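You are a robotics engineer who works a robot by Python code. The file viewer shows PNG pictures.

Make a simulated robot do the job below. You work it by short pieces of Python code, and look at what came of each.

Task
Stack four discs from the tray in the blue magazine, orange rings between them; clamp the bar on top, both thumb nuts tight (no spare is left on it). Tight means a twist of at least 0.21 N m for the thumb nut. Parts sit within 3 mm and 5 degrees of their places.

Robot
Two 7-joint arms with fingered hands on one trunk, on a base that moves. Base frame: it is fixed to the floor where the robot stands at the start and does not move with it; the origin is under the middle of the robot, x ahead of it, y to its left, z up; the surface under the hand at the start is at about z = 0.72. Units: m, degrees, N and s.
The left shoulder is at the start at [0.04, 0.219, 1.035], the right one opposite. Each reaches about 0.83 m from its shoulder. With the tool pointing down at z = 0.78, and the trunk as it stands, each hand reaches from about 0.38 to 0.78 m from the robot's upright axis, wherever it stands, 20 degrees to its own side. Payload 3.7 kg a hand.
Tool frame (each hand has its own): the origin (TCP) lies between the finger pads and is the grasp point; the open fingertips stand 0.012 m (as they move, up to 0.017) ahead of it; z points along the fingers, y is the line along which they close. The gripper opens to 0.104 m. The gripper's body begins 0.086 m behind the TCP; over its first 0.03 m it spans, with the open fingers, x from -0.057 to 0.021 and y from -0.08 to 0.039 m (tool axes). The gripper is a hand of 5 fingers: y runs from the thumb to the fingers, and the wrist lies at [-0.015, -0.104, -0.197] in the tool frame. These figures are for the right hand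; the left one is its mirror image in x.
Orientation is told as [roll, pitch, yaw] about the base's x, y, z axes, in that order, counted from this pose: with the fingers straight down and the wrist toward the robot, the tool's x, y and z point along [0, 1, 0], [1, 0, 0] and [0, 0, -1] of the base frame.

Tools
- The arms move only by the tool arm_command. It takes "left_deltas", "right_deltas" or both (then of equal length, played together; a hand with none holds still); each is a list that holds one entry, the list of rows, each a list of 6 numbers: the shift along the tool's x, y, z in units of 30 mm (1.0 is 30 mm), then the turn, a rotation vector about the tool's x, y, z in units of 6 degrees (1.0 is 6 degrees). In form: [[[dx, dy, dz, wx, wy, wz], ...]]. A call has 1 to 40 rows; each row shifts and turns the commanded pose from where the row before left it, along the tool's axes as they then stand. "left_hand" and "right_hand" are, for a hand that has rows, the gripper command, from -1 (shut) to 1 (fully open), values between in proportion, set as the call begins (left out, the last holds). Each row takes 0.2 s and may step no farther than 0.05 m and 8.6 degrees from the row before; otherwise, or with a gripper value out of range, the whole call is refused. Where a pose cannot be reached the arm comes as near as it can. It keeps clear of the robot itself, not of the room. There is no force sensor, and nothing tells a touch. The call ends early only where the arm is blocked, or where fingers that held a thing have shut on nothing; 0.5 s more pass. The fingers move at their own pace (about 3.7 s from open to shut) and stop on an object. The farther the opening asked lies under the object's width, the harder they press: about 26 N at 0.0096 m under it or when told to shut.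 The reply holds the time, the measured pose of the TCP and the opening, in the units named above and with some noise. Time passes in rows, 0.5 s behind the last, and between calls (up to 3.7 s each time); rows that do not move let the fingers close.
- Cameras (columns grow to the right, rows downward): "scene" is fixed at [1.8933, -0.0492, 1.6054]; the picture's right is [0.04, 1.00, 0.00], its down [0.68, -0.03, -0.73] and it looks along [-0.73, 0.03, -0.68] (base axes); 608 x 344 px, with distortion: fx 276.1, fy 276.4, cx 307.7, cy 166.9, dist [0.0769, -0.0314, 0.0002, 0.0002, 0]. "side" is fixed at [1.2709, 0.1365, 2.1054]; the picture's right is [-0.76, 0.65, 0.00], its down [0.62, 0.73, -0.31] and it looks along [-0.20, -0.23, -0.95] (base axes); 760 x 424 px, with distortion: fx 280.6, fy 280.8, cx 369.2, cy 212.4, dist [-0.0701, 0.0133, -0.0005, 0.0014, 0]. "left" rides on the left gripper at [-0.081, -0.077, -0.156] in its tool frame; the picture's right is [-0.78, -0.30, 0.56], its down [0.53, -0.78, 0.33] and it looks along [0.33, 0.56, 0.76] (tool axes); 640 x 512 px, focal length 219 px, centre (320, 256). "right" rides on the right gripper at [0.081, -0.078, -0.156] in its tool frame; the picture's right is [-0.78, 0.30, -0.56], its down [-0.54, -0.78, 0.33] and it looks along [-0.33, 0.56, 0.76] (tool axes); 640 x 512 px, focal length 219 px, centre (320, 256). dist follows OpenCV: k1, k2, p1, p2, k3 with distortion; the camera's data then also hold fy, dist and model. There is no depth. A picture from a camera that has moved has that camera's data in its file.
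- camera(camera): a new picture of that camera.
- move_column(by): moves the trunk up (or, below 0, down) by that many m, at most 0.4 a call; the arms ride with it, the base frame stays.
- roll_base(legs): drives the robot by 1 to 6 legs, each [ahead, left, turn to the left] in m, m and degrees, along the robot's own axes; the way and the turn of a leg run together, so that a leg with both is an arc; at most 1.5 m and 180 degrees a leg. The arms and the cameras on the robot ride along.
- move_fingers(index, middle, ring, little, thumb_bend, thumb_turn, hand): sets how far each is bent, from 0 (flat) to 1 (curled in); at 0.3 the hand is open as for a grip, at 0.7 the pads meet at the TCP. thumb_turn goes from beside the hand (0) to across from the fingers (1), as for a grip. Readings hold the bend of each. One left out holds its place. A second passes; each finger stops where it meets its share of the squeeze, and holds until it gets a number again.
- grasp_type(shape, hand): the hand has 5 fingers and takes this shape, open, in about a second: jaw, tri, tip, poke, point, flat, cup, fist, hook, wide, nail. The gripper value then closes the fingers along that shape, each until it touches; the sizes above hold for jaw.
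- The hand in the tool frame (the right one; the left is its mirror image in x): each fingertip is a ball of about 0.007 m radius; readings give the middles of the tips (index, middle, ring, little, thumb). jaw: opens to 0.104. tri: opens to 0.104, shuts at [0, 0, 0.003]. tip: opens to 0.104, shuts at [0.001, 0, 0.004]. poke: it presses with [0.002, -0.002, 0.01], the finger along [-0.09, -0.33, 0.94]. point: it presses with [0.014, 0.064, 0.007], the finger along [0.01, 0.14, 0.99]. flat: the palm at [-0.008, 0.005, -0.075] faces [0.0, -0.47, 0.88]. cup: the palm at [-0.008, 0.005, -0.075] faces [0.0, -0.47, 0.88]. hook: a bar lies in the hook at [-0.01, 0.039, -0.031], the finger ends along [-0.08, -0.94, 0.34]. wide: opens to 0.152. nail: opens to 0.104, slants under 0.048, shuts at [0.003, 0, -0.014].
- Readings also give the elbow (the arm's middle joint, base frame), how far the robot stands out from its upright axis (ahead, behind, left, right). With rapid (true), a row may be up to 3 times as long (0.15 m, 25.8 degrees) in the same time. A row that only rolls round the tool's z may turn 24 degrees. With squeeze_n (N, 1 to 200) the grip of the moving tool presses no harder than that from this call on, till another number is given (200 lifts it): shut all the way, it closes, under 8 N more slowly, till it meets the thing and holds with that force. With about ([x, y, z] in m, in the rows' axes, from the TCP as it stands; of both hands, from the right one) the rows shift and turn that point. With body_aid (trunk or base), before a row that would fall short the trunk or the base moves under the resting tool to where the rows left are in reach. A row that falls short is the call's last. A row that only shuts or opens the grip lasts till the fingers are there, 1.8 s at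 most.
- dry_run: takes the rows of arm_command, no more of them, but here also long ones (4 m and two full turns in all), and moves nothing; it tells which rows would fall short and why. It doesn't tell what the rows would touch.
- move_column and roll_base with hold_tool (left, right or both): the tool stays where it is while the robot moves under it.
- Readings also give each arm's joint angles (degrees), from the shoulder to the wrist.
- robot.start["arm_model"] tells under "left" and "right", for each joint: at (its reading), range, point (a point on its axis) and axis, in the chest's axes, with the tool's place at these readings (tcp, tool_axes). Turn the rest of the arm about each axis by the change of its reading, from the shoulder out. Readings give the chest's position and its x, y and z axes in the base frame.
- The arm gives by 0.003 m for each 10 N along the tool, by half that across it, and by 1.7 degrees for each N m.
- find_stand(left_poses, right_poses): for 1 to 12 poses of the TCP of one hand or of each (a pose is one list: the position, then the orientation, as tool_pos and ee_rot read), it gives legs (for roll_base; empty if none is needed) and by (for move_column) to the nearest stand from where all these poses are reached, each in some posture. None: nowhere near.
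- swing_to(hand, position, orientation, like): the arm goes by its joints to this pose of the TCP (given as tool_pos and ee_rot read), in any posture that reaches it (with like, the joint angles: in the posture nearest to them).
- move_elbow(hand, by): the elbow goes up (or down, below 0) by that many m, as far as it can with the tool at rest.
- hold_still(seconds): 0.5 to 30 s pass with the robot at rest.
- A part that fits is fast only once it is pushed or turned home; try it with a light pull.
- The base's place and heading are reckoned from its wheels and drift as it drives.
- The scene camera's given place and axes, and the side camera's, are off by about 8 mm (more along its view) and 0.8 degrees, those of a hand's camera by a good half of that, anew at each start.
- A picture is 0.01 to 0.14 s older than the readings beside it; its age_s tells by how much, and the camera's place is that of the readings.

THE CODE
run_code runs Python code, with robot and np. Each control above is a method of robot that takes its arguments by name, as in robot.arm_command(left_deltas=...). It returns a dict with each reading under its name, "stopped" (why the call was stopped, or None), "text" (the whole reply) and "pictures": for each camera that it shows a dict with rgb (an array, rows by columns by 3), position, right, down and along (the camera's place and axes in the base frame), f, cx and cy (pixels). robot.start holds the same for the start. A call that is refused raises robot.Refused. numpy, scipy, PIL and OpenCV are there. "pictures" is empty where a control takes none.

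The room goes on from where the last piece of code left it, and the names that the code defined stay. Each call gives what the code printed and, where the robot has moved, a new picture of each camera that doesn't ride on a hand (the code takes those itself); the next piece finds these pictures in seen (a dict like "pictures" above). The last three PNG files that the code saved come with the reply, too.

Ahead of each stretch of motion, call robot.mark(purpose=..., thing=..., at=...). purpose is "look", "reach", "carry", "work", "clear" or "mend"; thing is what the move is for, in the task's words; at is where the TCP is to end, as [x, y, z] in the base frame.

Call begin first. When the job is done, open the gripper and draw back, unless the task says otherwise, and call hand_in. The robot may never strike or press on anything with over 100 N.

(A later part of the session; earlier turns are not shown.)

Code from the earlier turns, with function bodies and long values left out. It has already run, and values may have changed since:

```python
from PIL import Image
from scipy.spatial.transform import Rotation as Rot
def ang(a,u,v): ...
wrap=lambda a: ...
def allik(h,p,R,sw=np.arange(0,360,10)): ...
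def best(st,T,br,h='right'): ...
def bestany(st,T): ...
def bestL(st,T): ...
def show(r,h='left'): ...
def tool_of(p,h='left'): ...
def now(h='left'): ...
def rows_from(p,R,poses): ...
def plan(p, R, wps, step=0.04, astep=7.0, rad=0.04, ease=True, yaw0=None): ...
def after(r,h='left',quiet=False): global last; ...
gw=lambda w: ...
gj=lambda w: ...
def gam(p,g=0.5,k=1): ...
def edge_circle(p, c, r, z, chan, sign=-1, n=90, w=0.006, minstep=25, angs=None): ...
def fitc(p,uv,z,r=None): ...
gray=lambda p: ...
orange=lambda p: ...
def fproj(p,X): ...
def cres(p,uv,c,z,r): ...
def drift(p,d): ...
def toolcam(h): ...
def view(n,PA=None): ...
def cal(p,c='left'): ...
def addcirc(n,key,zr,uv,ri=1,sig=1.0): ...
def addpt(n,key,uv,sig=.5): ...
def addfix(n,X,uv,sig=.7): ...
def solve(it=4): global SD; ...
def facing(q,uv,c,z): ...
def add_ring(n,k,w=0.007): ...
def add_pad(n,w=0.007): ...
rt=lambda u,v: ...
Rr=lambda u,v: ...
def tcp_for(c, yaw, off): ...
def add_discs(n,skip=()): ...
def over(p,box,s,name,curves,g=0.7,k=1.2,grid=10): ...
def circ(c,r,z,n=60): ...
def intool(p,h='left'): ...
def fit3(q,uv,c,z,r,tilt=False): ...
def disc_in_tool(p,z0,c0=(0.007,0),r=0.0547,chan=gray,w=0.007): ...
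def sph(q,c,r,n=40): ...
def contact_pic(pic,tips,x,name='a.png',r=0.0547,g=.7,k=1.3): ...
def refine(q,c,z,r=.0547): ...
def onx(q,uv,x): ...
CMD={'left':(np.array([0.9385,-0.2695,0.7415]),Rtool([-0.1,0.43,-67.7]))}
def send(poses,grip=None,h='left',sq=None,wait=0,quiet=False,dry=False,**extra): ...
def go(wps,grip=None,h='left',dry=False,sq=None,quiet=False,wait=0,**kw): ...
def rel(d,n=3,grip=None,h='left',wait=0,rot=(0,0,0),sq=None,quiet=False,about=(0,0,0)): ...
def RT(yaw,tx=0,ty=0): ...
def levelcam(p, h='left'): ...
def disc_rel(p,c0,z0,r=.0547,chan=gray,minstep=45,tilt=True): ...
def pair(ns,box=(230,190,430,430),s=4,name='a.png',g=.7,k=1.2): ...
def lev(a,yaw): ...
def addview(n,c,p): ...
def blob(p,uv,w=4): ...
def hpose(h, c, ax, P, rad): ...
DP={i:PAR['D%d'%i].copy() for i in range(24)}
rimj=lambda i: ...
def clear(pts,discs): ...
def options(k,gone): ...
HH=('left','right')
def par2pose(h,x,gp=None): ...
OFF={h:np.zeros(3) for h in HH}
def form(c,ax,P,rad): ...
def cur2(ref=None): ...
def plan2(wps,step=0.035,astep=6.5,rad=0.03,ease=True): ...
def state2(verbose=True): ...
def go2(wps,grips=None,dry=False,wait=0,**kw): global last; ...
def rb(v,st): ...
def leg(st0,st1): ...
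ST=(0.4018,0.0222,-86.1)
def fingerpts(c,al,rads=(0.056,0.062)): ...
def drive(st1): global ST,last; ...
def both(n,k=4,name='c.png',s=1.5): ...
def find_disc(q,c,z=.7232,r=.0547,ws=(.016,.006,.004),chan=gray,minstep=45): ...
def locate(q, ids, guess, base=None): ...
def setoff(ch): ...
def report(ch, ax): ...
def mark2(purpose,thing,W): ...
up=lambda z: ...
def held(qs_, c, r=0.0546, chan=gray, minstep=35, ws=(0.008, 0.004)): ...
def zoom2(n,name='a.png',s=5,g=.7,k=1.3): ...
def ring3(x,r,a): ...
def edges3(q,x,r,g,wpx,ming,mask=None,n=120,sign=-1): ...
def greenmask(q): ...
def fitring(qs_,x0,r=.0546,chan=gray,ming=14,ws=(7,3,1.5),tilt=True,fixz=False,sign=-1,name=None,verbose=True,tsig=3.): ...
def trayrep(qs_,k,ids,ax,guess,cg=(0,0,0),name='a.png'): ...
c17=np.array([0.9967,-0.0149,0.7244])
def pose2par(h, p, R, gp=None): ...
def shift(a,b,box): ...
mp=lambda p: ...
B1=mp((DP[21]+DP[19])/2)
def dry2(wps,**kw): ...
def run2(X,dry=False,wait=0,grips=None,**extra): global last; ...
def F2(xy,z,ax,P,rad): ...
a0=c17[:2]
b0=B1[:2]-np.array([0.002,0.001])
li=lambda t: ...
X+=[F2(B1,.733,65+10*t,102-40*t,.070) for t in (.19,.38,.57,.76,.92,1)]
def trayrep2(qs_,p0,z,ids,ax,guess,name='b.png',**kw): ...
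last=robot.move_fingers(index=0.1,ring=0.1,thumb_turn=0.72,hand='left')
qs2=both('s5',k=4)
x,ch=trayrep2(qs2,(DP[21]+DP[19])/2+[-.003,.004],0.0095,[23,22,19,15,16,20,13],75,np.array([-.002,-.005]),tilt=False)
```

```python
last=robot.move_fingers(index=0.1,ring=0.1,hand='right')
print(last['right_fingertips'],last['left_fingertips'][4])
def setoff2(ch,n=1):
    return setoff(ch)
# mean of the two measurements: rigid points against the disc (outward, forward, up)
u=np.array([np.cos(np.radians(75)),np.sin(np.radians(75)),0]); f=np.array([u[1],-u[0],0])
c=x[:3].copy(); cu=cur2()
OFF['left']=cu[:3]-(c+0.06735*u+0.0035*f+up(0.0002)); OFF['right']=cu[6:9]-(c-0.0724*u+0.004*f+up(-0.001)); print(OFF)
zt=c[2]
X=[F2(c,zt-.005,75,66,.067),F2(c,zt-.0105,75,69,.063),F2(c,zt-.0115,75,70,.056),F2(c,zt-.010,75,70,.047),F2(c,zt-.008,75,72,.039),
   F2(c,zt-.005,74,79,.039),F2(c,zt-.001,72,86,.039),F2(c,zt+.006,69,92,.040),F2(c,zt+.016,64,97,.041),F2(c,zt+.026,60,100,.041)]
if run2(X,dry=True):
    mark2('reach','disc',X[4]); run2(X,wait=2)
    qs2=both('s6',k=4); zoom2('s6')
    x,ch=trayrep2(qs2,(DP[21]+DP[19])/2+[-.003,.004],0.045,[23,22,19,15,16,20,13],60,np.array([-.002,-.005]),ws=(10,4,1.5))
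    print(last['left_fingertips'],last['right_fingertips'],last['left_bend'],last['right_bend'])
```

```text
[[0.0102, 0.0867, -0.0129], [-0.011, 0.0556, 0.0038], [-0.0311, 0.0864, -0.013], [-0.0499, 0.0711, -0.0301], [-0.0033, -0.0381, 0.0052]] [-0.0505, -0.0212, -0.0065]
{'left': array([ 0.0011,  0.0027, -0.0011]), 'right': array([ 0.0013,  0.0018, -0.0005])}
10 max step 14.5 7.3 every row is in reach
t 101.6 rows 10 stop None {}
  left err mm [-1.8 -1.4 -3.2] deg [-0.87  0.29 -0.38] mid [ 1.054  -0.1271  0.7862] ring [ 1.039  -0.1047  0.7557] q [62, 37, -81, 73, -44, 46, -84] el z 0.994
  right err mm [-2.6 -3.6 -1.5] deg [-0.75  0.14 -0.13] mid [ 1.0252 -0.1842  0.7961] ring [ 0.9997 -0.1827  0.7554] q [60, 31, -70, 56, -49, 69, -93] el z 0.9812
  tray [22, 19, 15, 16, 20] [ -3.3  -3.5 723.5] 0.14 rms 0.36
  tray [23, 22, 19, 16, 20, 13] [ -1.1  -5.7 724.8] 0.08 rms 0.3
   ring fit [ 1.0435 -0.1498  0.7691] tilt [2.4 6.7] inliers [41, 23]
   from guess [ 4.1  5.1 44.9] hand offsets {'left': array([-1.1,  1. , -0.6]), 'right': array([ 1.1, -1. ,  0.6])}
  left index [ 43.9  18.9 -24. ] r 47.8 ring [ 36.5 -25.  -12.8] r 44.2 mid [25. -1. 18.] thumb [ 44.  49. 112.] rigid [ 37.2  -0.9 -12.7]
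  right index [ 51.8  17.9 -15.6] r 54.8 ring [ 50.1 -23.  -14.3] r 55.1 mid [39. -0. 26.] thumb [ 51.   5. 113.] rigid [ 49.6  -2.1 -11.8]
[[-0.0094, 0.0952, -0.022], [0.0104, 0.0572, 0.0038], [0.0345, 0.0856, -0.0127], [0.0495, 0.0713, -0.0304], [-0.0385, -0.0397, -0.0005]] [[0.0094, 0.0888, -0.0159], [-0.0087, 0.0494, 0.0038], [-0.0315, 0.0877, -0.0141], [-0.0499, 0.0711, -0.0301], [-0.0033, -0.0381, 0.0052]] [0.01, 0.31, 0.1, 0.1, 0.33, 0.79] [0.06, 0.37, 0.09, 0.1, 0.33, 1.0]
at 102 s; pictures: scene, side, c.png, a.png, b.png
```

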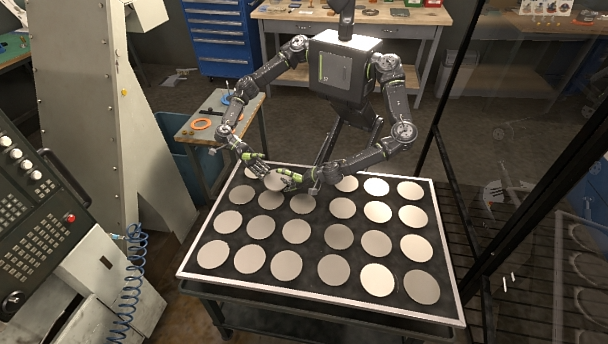

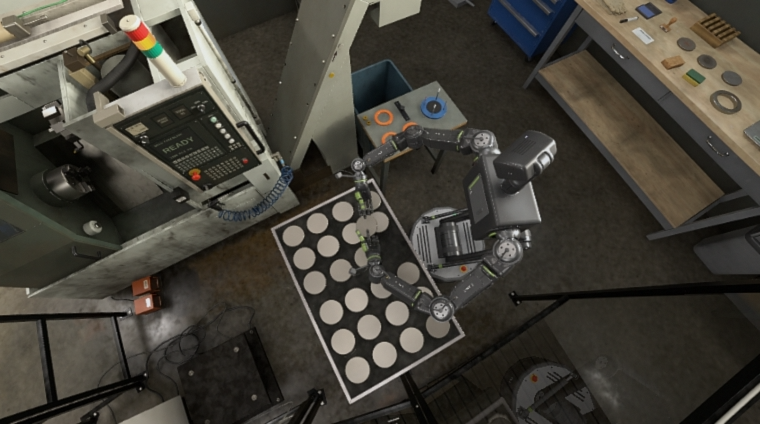

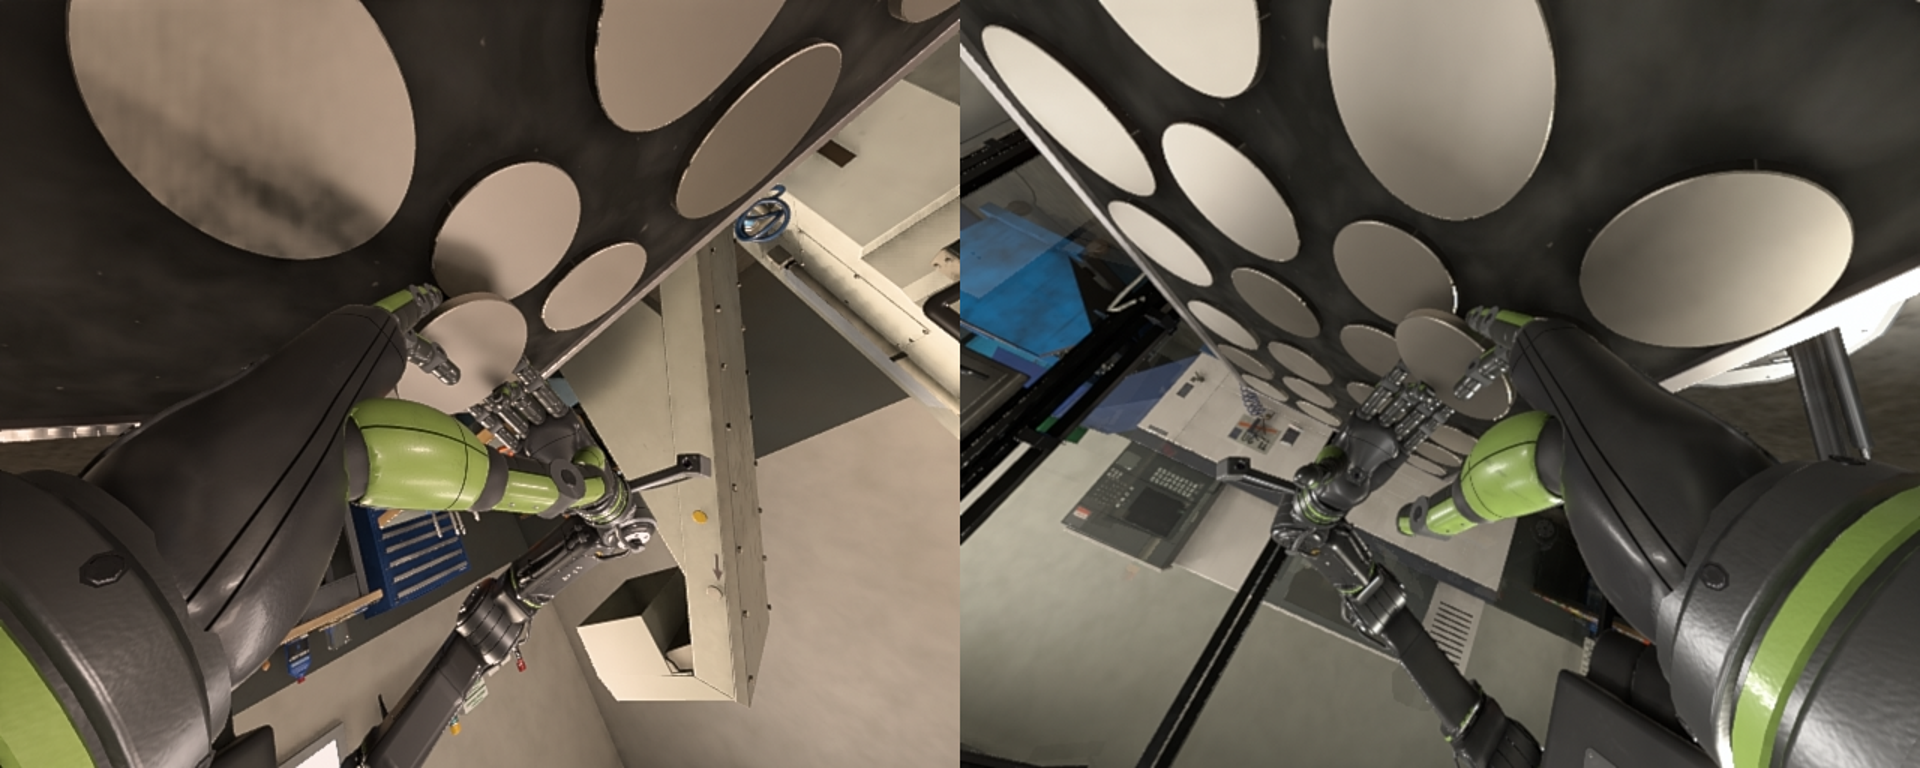

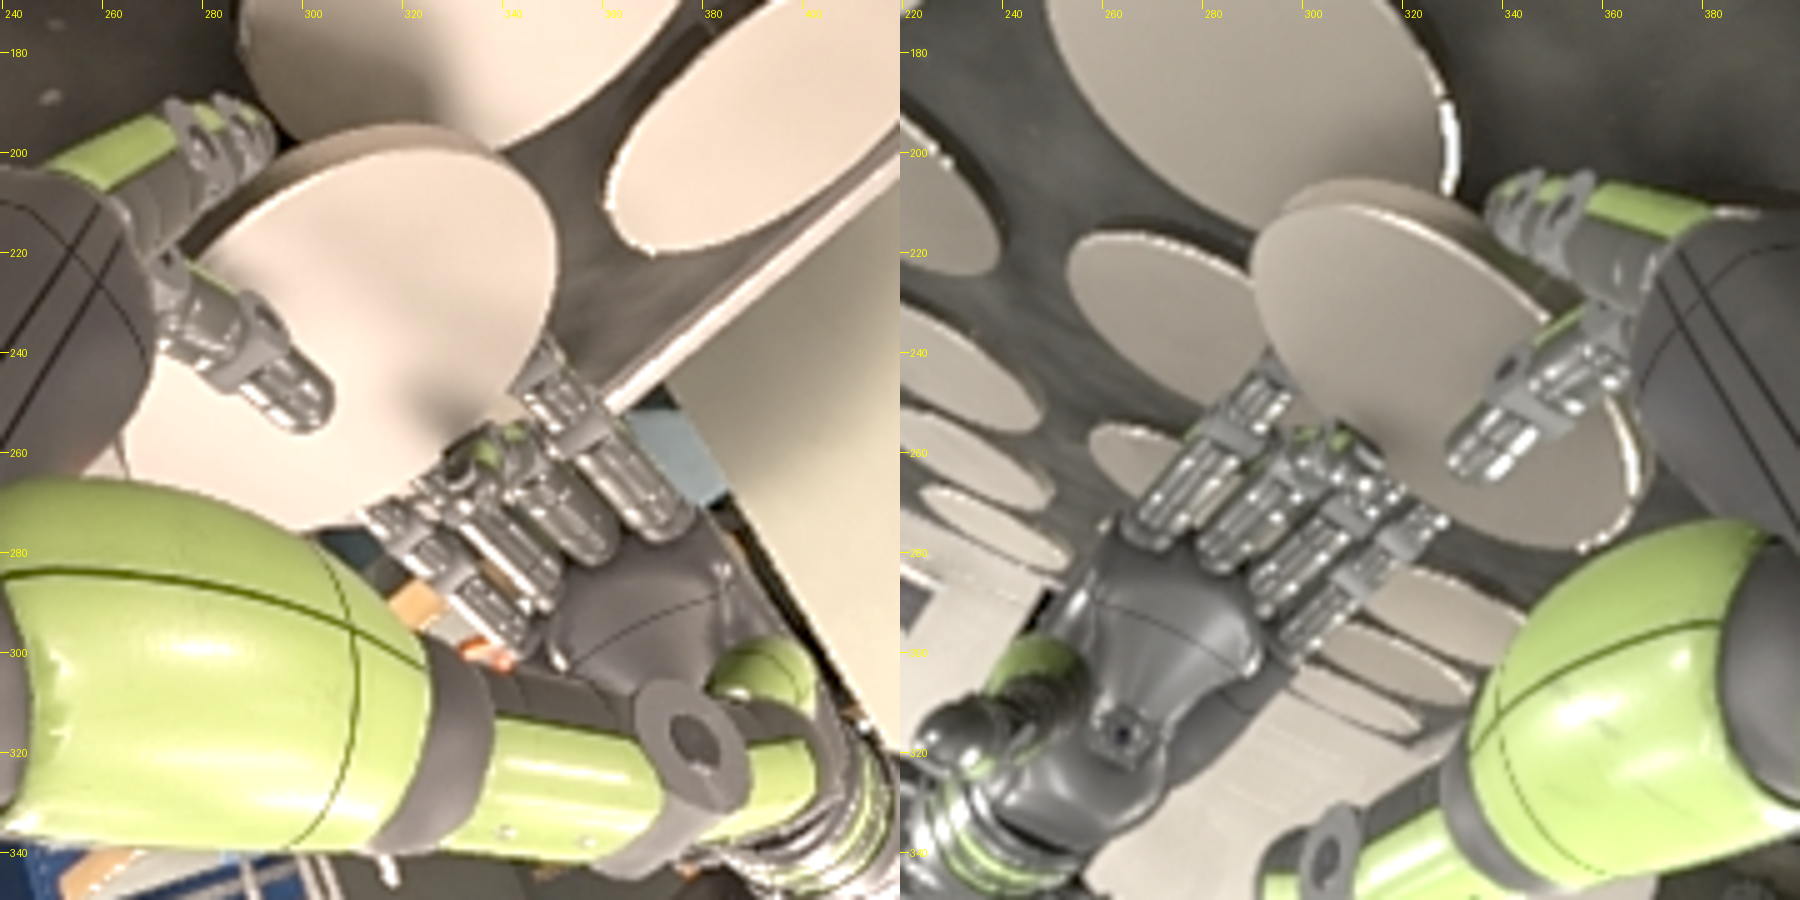

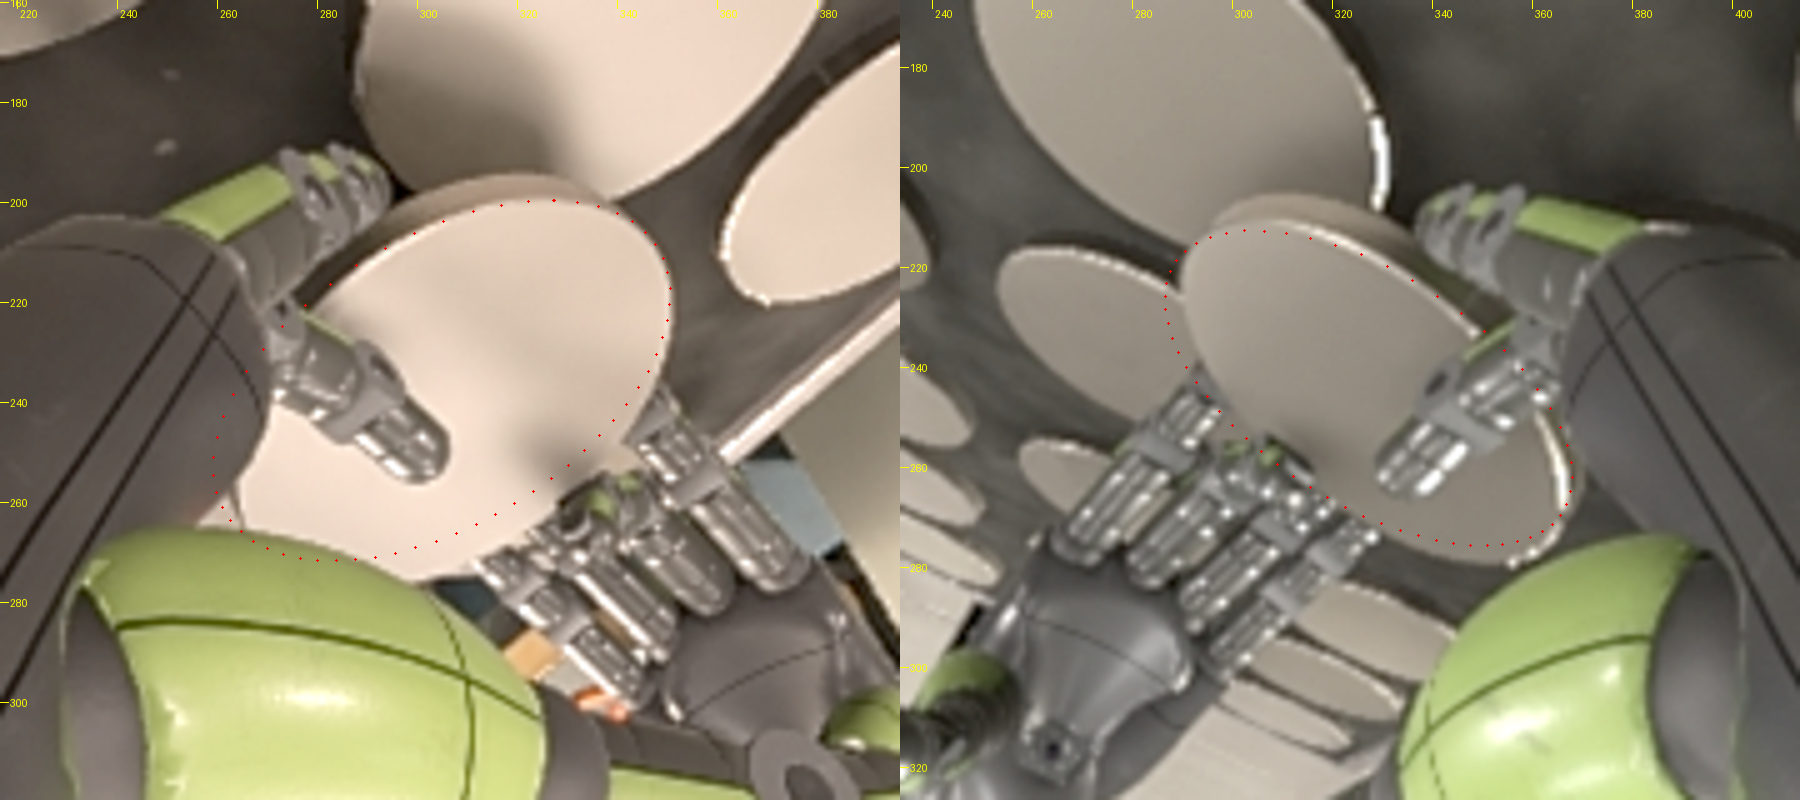

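```python
from scipy.ndimage import map_coordinates, gaussian_filter
from scipy.optimize import minimize
AA=np.linspace(0,2*np.pi,90,endpoint=False)
def ringscore(x,qs_,G,r=.0546,cap=25,d=1.5):
    s=0
    for q,g in zip(qs_,G):
        uv=fproj(q,ring3(x,r,AA)); t=np.roll(uv,-1,0)-np.roll(uv,1,0); n=np.c_[t[:,1],-t[:,0]]; n/=np.linalg.norm(n,axis=1)[:,None]
        n*=np.sign(((uv-uv.mean(0))*n).sum(1))[:,None]
        v=map_coordinates(g,(uv-d*n).T[::-1],order=1)-map_coordinates(g,(uv+d*n).T[::-1],order=1); s+=np.tanh(v/cap).sum()
    return s
def fitheld(qs_,x0,r=.0546,chan=gray,spread=(.006,.006,.008,.2,.2),n=30,name='b.png',seed=0):
    x0=np.r_[x0,0,0][:5]; rg=np.random.default_rng(seed); S=np.array([.001,.001,.001,.02,.02]); G0=[chan(q).astype(float) for q in qs_]; G=[gaussian_filter(g,1.2) for g in G0]
    cand=[x0]+[x0+rg.normal(size=5)*spread for i in range(600)]; cand.sort(key=lambda x:-ringscore(x,qs_,G,r,d=3)); best=[]
    for x in cand[:6]:
        o=minimize(lambda y:-ringscore(y*S,qs_,G,r,d=2),x/S,method='Nelder-Mead',options=dict(initial_simplex=x/S+np.vstack([np.zeros(5),2*np.eye(5)]),maxfev=250)); best.append((o.fun,o.x))
    y=min(best,key=lambda b:b[0])[1]
    o=minimize(lambda y:-ringscore(y*S,qs_,G0,r,cap=40,d=1),y,method='Nelder-Mead',options=dict(initial_simplex=y+np.vstack([np.zeros(5),.7*np.eye(5)]),maxfev=400)); x=o.x*S
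    print('   held',x[:3],'tilt',np.degrees(x[3:]).round(1),'score',round(-o.fun,1))
    if name: showring(qs_,x,r,name)
    return x
def showring(qs_,x,r=.0546,name='b.png',extra=[],w=90,hh=80,s=5):
    ims=[]
    for q in qs_:
        cc=fproj(q,x[:3])[0].astype(int); over(q,(cc[0]-w,cc[1]-hh,cc[0]+w,cc[1]+hh),s,name,[(ring3(x,r,np.linspace(0,6.28,60)),'red')]+extra,grid=20); ims.append(np.array(Image.open(name)))
    Image.fromarray(np.hstack(ims)).save(name)
def report2(x,ax,off=None):
    # fingertips in the disc's own frame: outward, forward, up from its top (mm)
    o=state2(False); u=np.array([np.cos(np.radians(ax)),np.sin(np.radians(ax)),0]); f=np.array([u[1],-u[0],0]); Rd=Rot.from_rotvec([x[3],x[4],0]).as_matrix()
    print('  left side up by',np.degrees(np.arcsin((Rd@u)[2])).round(1),'deg; front up by',np.degrees(np.arcsin((Rd@f)[2])).round(1))
    for h,s_ in zip(HH,(1,-1)):
        M=np.array([s_*u,f,[0,0,1]])@Rd.T; d=(o[h]-x[:3]-(off[h] if off else 0))@M.T*1e3
        print(' ',h,'index',d[0].round(0),'r',np.hypot(*d[0,:2]).round(0),'ring',d[2].round(0),'r',np.hypot(*d[2,:2]).round(0),'mid',d[1].round(0),'little',d[3].round(0),last[h+'_bend'])
off={h:ch[h]-x[:3] for h in HH}; q2=[dict(q,position=q['position']-off[h]) for h,q in zip(HH,qs2)]
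xh=fitheld(q2,x[:3]); report2(xh,60,off)
```

```text
   held [ 1.0417 -0.1533  0.7711] tilt [ 3.  13.3] score 107.8
  left side up by -4.1 deg; front up by -13.0
  left index [ 49.  24. -18.] r 55.0 ring [ 42. -21. -17.] r 47.0 mid [27. -5. 17.] little [ 61. -39.  -8.] [0.01, 0.31, 0.1, 0.1, 0.33, 0.79]
  right index [ 47.  22. -17.] r 51.0 ring [ 45. -18. -24.] r 48.0 mid [36. -6. 21.] little [ 64. -39. -16.] [0.06, 0.37, 0.09, 0.1, 0.33, 1.0]
at 102 s; pictures: b.png
```

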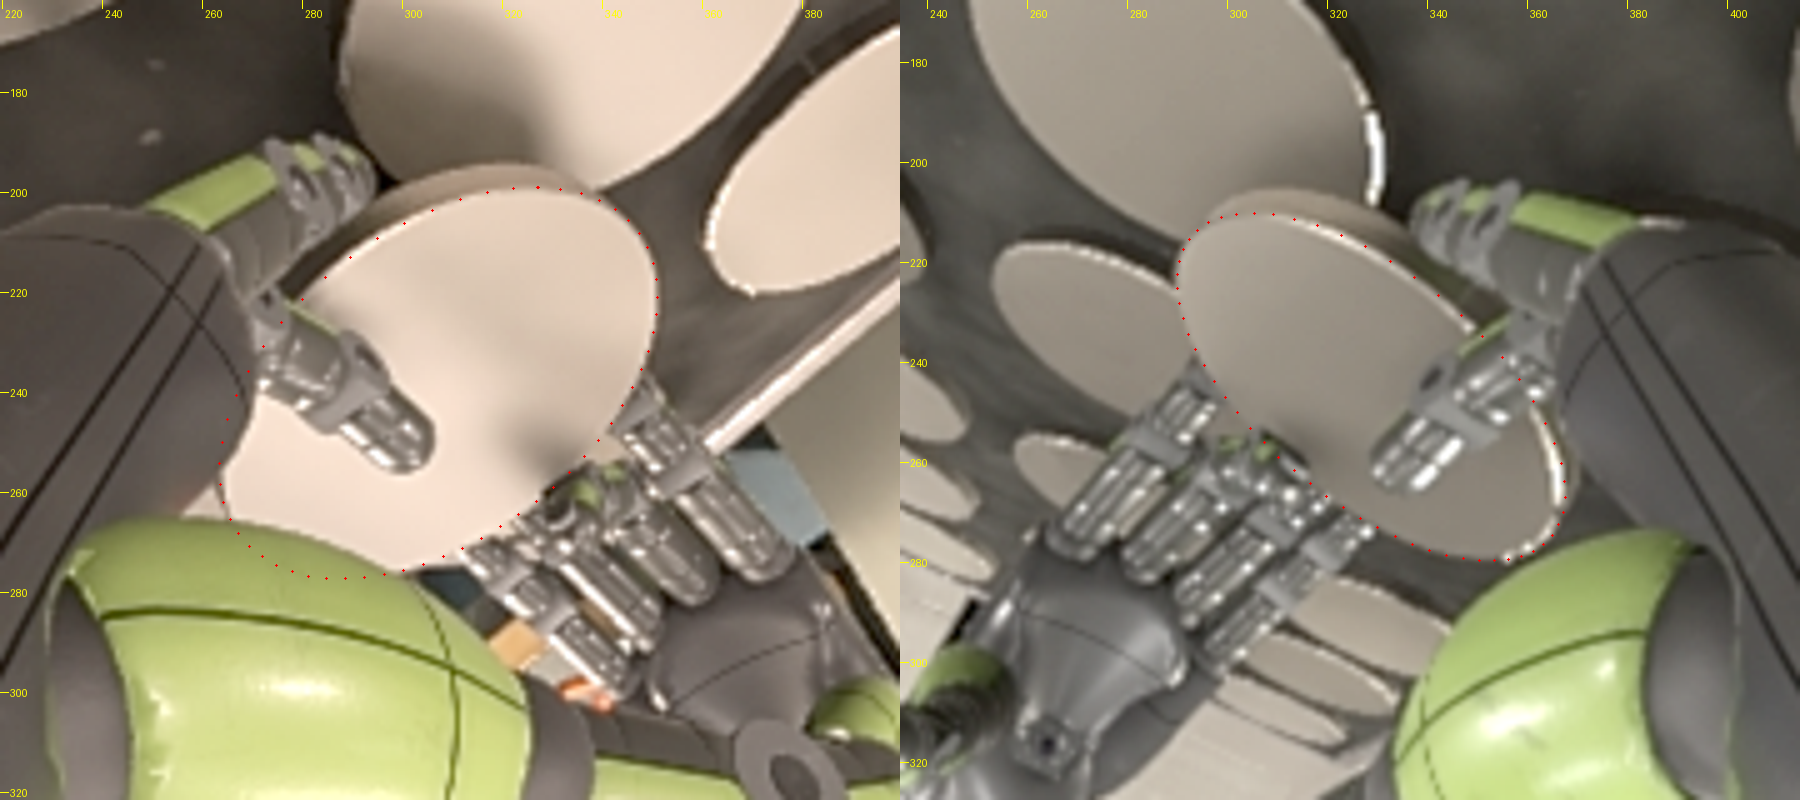

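```python
robot.mark(purpose='carry',thing='disc',at=[float(v) for v in CMD['left'][0]])
last=robot.move_fingers(index=0.11,ring=0.1,hand='left'); print(last['time'],last['left_fingertips'],last['right_fingertips']); state2()
qs2=both('s7',k=4,name=None); q2=[dict(q,position=q['position']-off[h]) for h,q in zip(HH,qs2)]
xh=fitheld(q2,np.r_[xh[:3],xh[3:]*.5]); report2(xh,60,off)
```

```text
103.0 [[-0.0108, 0.0895, -0.0178], [0.0115, 0.0574, 0.0028], [0.036, 0.0899, -0.0153], [0.0495, 0.0713, -0.0304], [-0.0391, -0.0406, 0.0001]] [[0.0066, 0.0858, -0.014], [-0.0103, 0.0528, 0.0057], [-0.0338, 0.0861, -0.0128], [-0.0499, 0.0711, -0.0301], [-0.0033, -0.0381, 0.0052]]
  left err mm [-0.6 -3.3 -2.7] deg [-0.89 -0.02 -0.24] mid [ 1.0548 -0.1278  0.7863] ring [ 1.0399 -0.1044  0.7515] q [62, 37, -81, 73, -44, 46, -83] el z 0.994
  right err mm [-2.7 -3.4 -1.3] deg [-0.71  0.09 -0.07] mid [ 1.0248 -0.1809  0.7932] ring [ 0.9981 -0.1803  0.7574] q [60, 31, -70, 56, -49, 69, -93] el z 0.9812
   held [ 1.0399 -0.1533  0.7711] tilt [-2.3  2.8] score 88.8
  left side up by -3.4 deg; front up by -1.3
  left index [ 46.  24. -16.] r 52.0 ring [ 43. -23. -17.] r 49.0 mid [28.  1. 18.] little [ 60. -36.  -0.] [0.06, 0.31, 0.07, 0.1, 0.33, 0.78]
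  right index [ 44.  17. -17.] r 47.0 ring [ 43. -24. -17.] r 49.0 mid [32. -1. 20.] little [ 63. -40.  -7.] [0.1, 0.34, 0.11, 0.1, 0.33, 1.0]
at 103 s; pictures: scene, side, b.png
```

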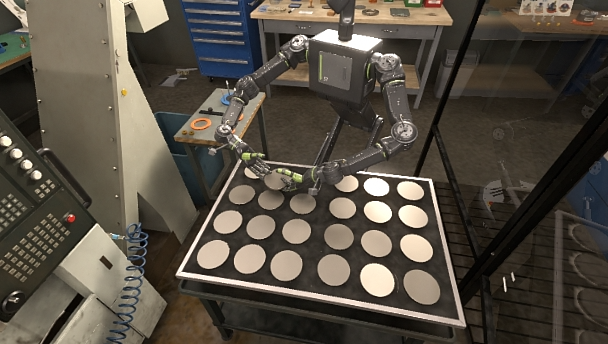

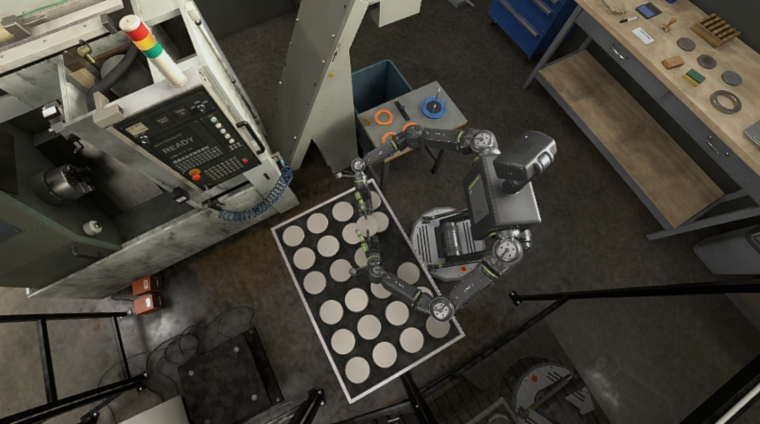

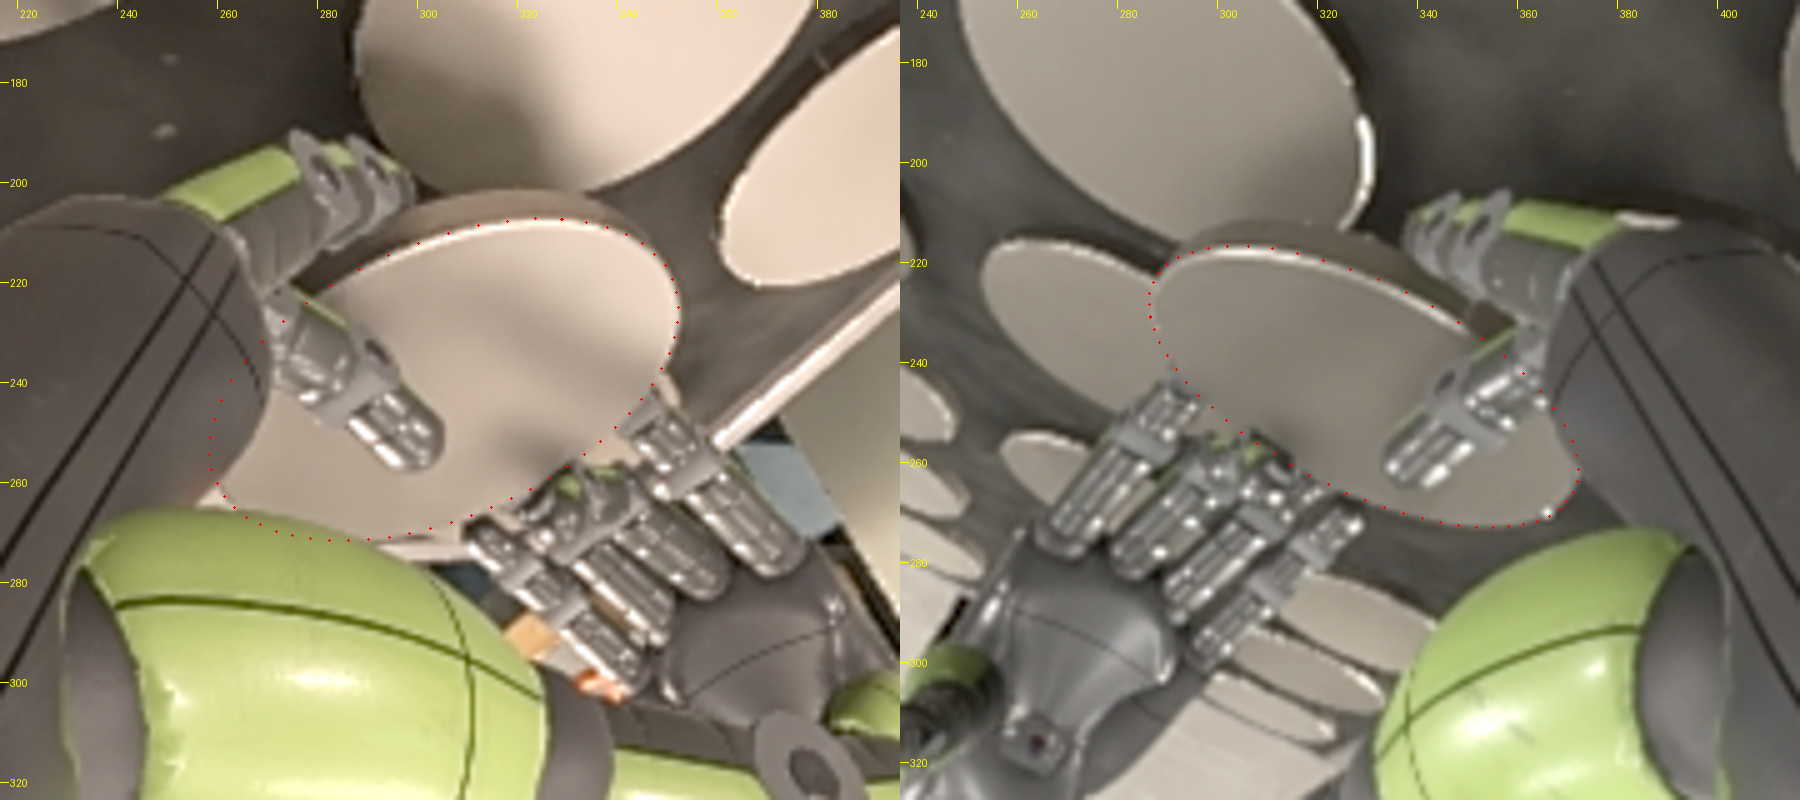

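```python
def ahead(st,d=0.493,l=0): a=np.radians(st[2]); return np.array([st[0]+d*np.cos(a)-l*np.sin(a),st[1]+d*np.sin(a)+l*np.cos(a)])
def centre2(): cu=cur2(); return (cu[:3]+cu[6:9])/2
def held(n,xg,ax,k=4,r=.0546,chan=gray,**kw):
    qs=both(n,k=k,name='c.png'); x=fitheld(qs,xg,r=r,chan=chan,**kw); report2(x,ax); return qs,x
d0=xh[:3]-centre2()
OFF['left'][2]+=0.002; OFF['right'][2]-=0.002
axc=ST[2]+87.2; W=F2(ahead(ST),0.862,axc,100,.041)
X=plan2([W],step=0.025)
if run2(X,dry=True):
    mark2('carry','disc',W); run2(X)
    qs2,xh=held('s8',centre2()+d0,axc)
```

```text
6 max step 23.4 1.7 every row is in reach
t 104.9 rows 6 stop None {}
  left err mm [-0.2  0.6 -3.8] deg [-0.34  0.   -0.13] mid [ 1.0277 -0.0856  0.891 ] ring [ 1.0164 -0.0583  0.8574] q [70, 47, -79, 88, -44, 55, -75] el z 1.0426
  right err mm [-0.9 -4.3 -0.6] deg [-0.56 -0.04  0.18] mid [ 0.9885 -0.1375  0.8935] ring [ 0.9645 -0.1315  0.857 ] q [63, 48, -71, 94, -54, 50, -64] el z 1.0246
   held [ 1.0067 -0.1052  0.8724] tilt [3.  4.5] score 72.5
  left side up by -0.4 deg; front up by -5.4
  left index [ 46.  26. -16.] r 52.0 ring [ 43. -20. -16.] r 48.0 mid [29.  2. 19.] little [ 61. -36.  -5.] [0.06, 0.32, 0.1, 0.1, 0.33, 0.77]
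  right index [ 47.  25. -16.] r 53.0 ring [ 47. -15. -17.] r 49.0 mid [37.  4. 21.] little [ 65. -33.  -6.] [0.08, 0.35, 0.1, 0.1, 0.33, 1.0]
at 106 s; pictures: scene, side, c.png, b.png
```

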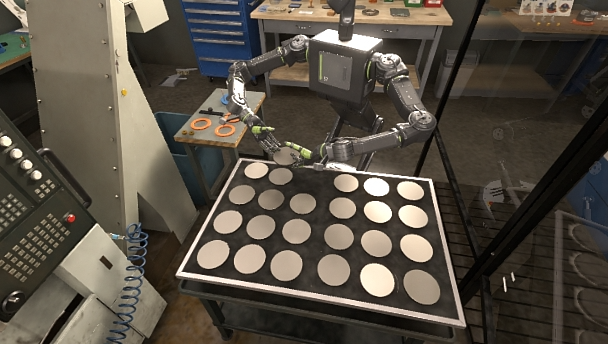

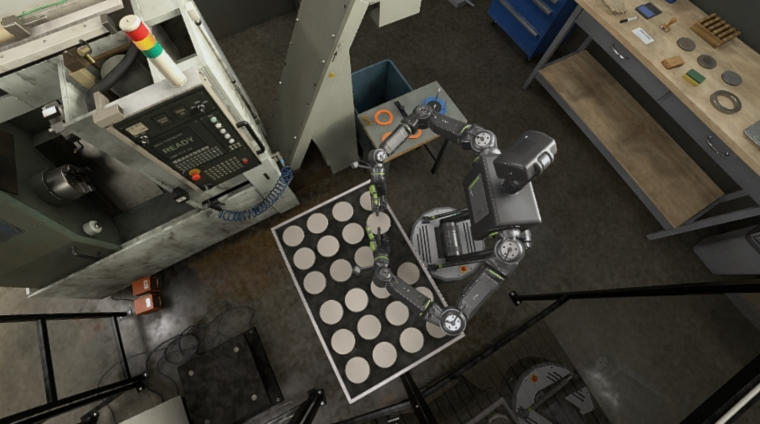

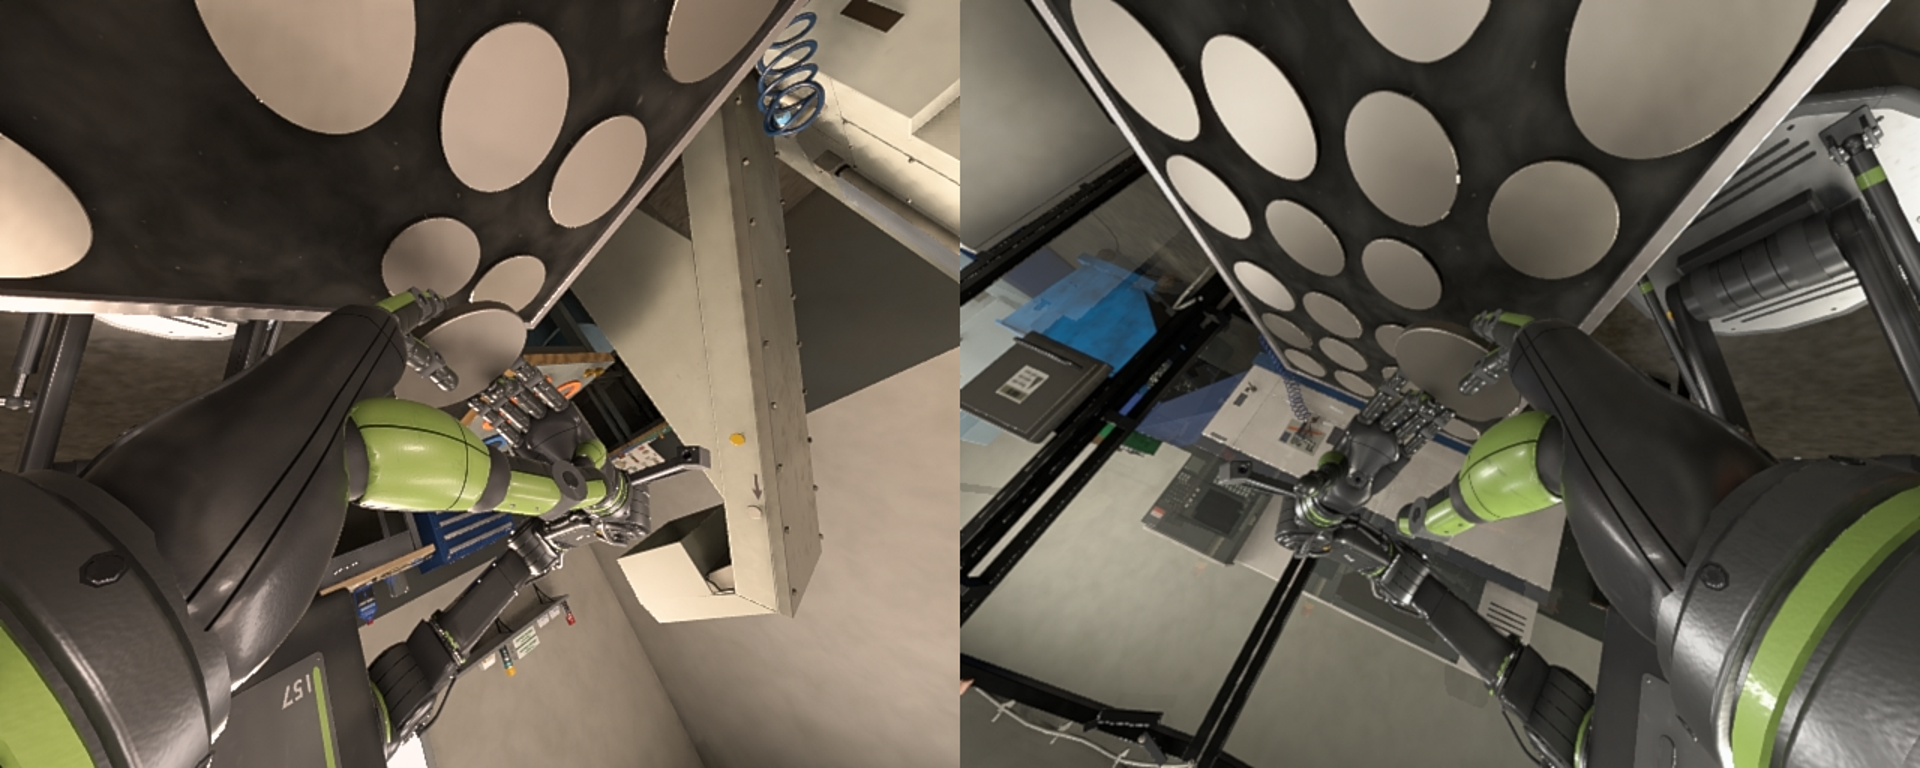

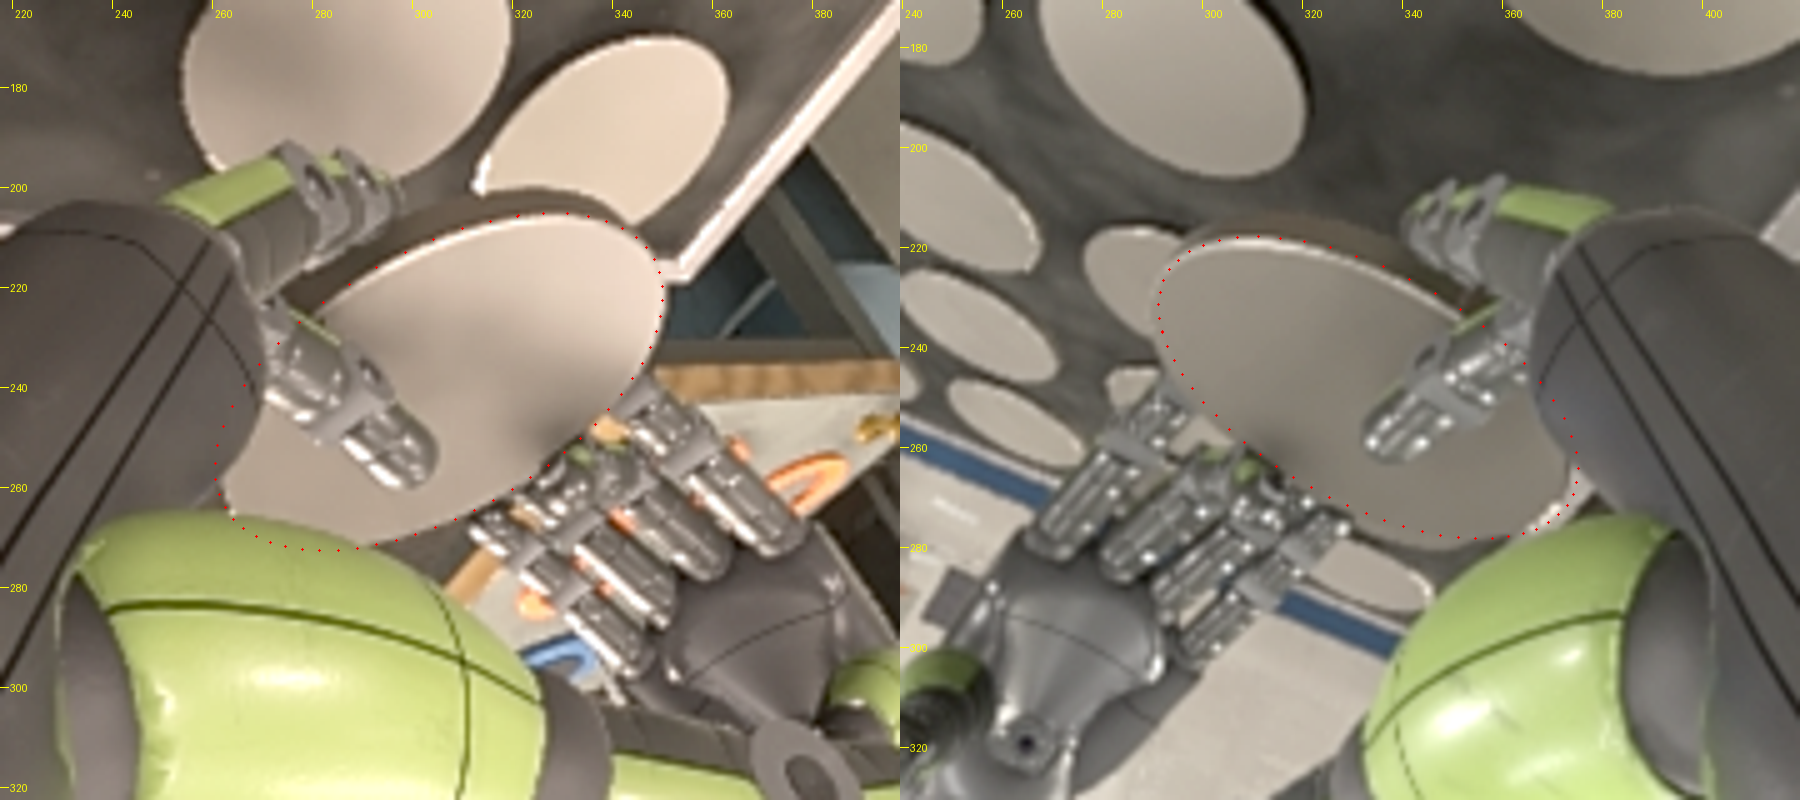

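```python
STM=(0.3448,0.0224,-99.)
robot.mark(purpose='carry',thing='disc',at=[0.31,-0.47,0.95])
Rz,t=drive(STM)
for h in HH: OFF[h]=Rz@OFF[h]
xg=np.r_[Rz@xh[:3]+t,(Rz@np.r_[xh[3:],0])[:2]]; axc=cur2()[3]; print(axc)
qs2,xh=held('m1',xg,axc)
```

```text
t 109.3 leg [  0.043  -0.318 -63.4  ] at (0.3517, 0.0249, -99.2) None None
  left err mm [ 1.8 -0.4 -4.2] deg [-1.4  -0.04  0.1 ] mid [ 0.3081 -0.466   0.8893] ring [ 0.3255 -0.4445  0.8571] q [71, 47, -80, 88, -44, 55, -75] el z 1.0485
  right err mm [-7.5 -0.3 -3.4] deg [-1.31  0.02  0.2 ] mid [ 0.2387 -0.4493  0.8901] ring [ 0.2324 -0.4286  0.8564] q [64, 48, -71, 94, -55, 50, -64] el z 1.025
-12.208089500300787
   held [ 0.2772 -0.4603  0.8731] tilt [ 1.5 -0.9] score 125.9
  left side up by 0.5 deg; front up by -1.7
  left index [ 49.  23. -19.] r 54.0 ring [ 45. -26. -18.] r 52.0 mid [33. -2. 15.] little [ 64. -39.  -5.] [0.07, 0.32, 0.09, 0.1, 0.33, 0.77]
  right index [ 52.  18. -18.] r 55.0 ring [ 50. -21. -17.] r 54.0 mid [39. -3. 17.] little [ 69. -36.  -6.] [0.09, 0.34, 0.1, 0.1, 0.33, 1.0]
at 113 s; pictures: scene, side, c.png, b.png
```

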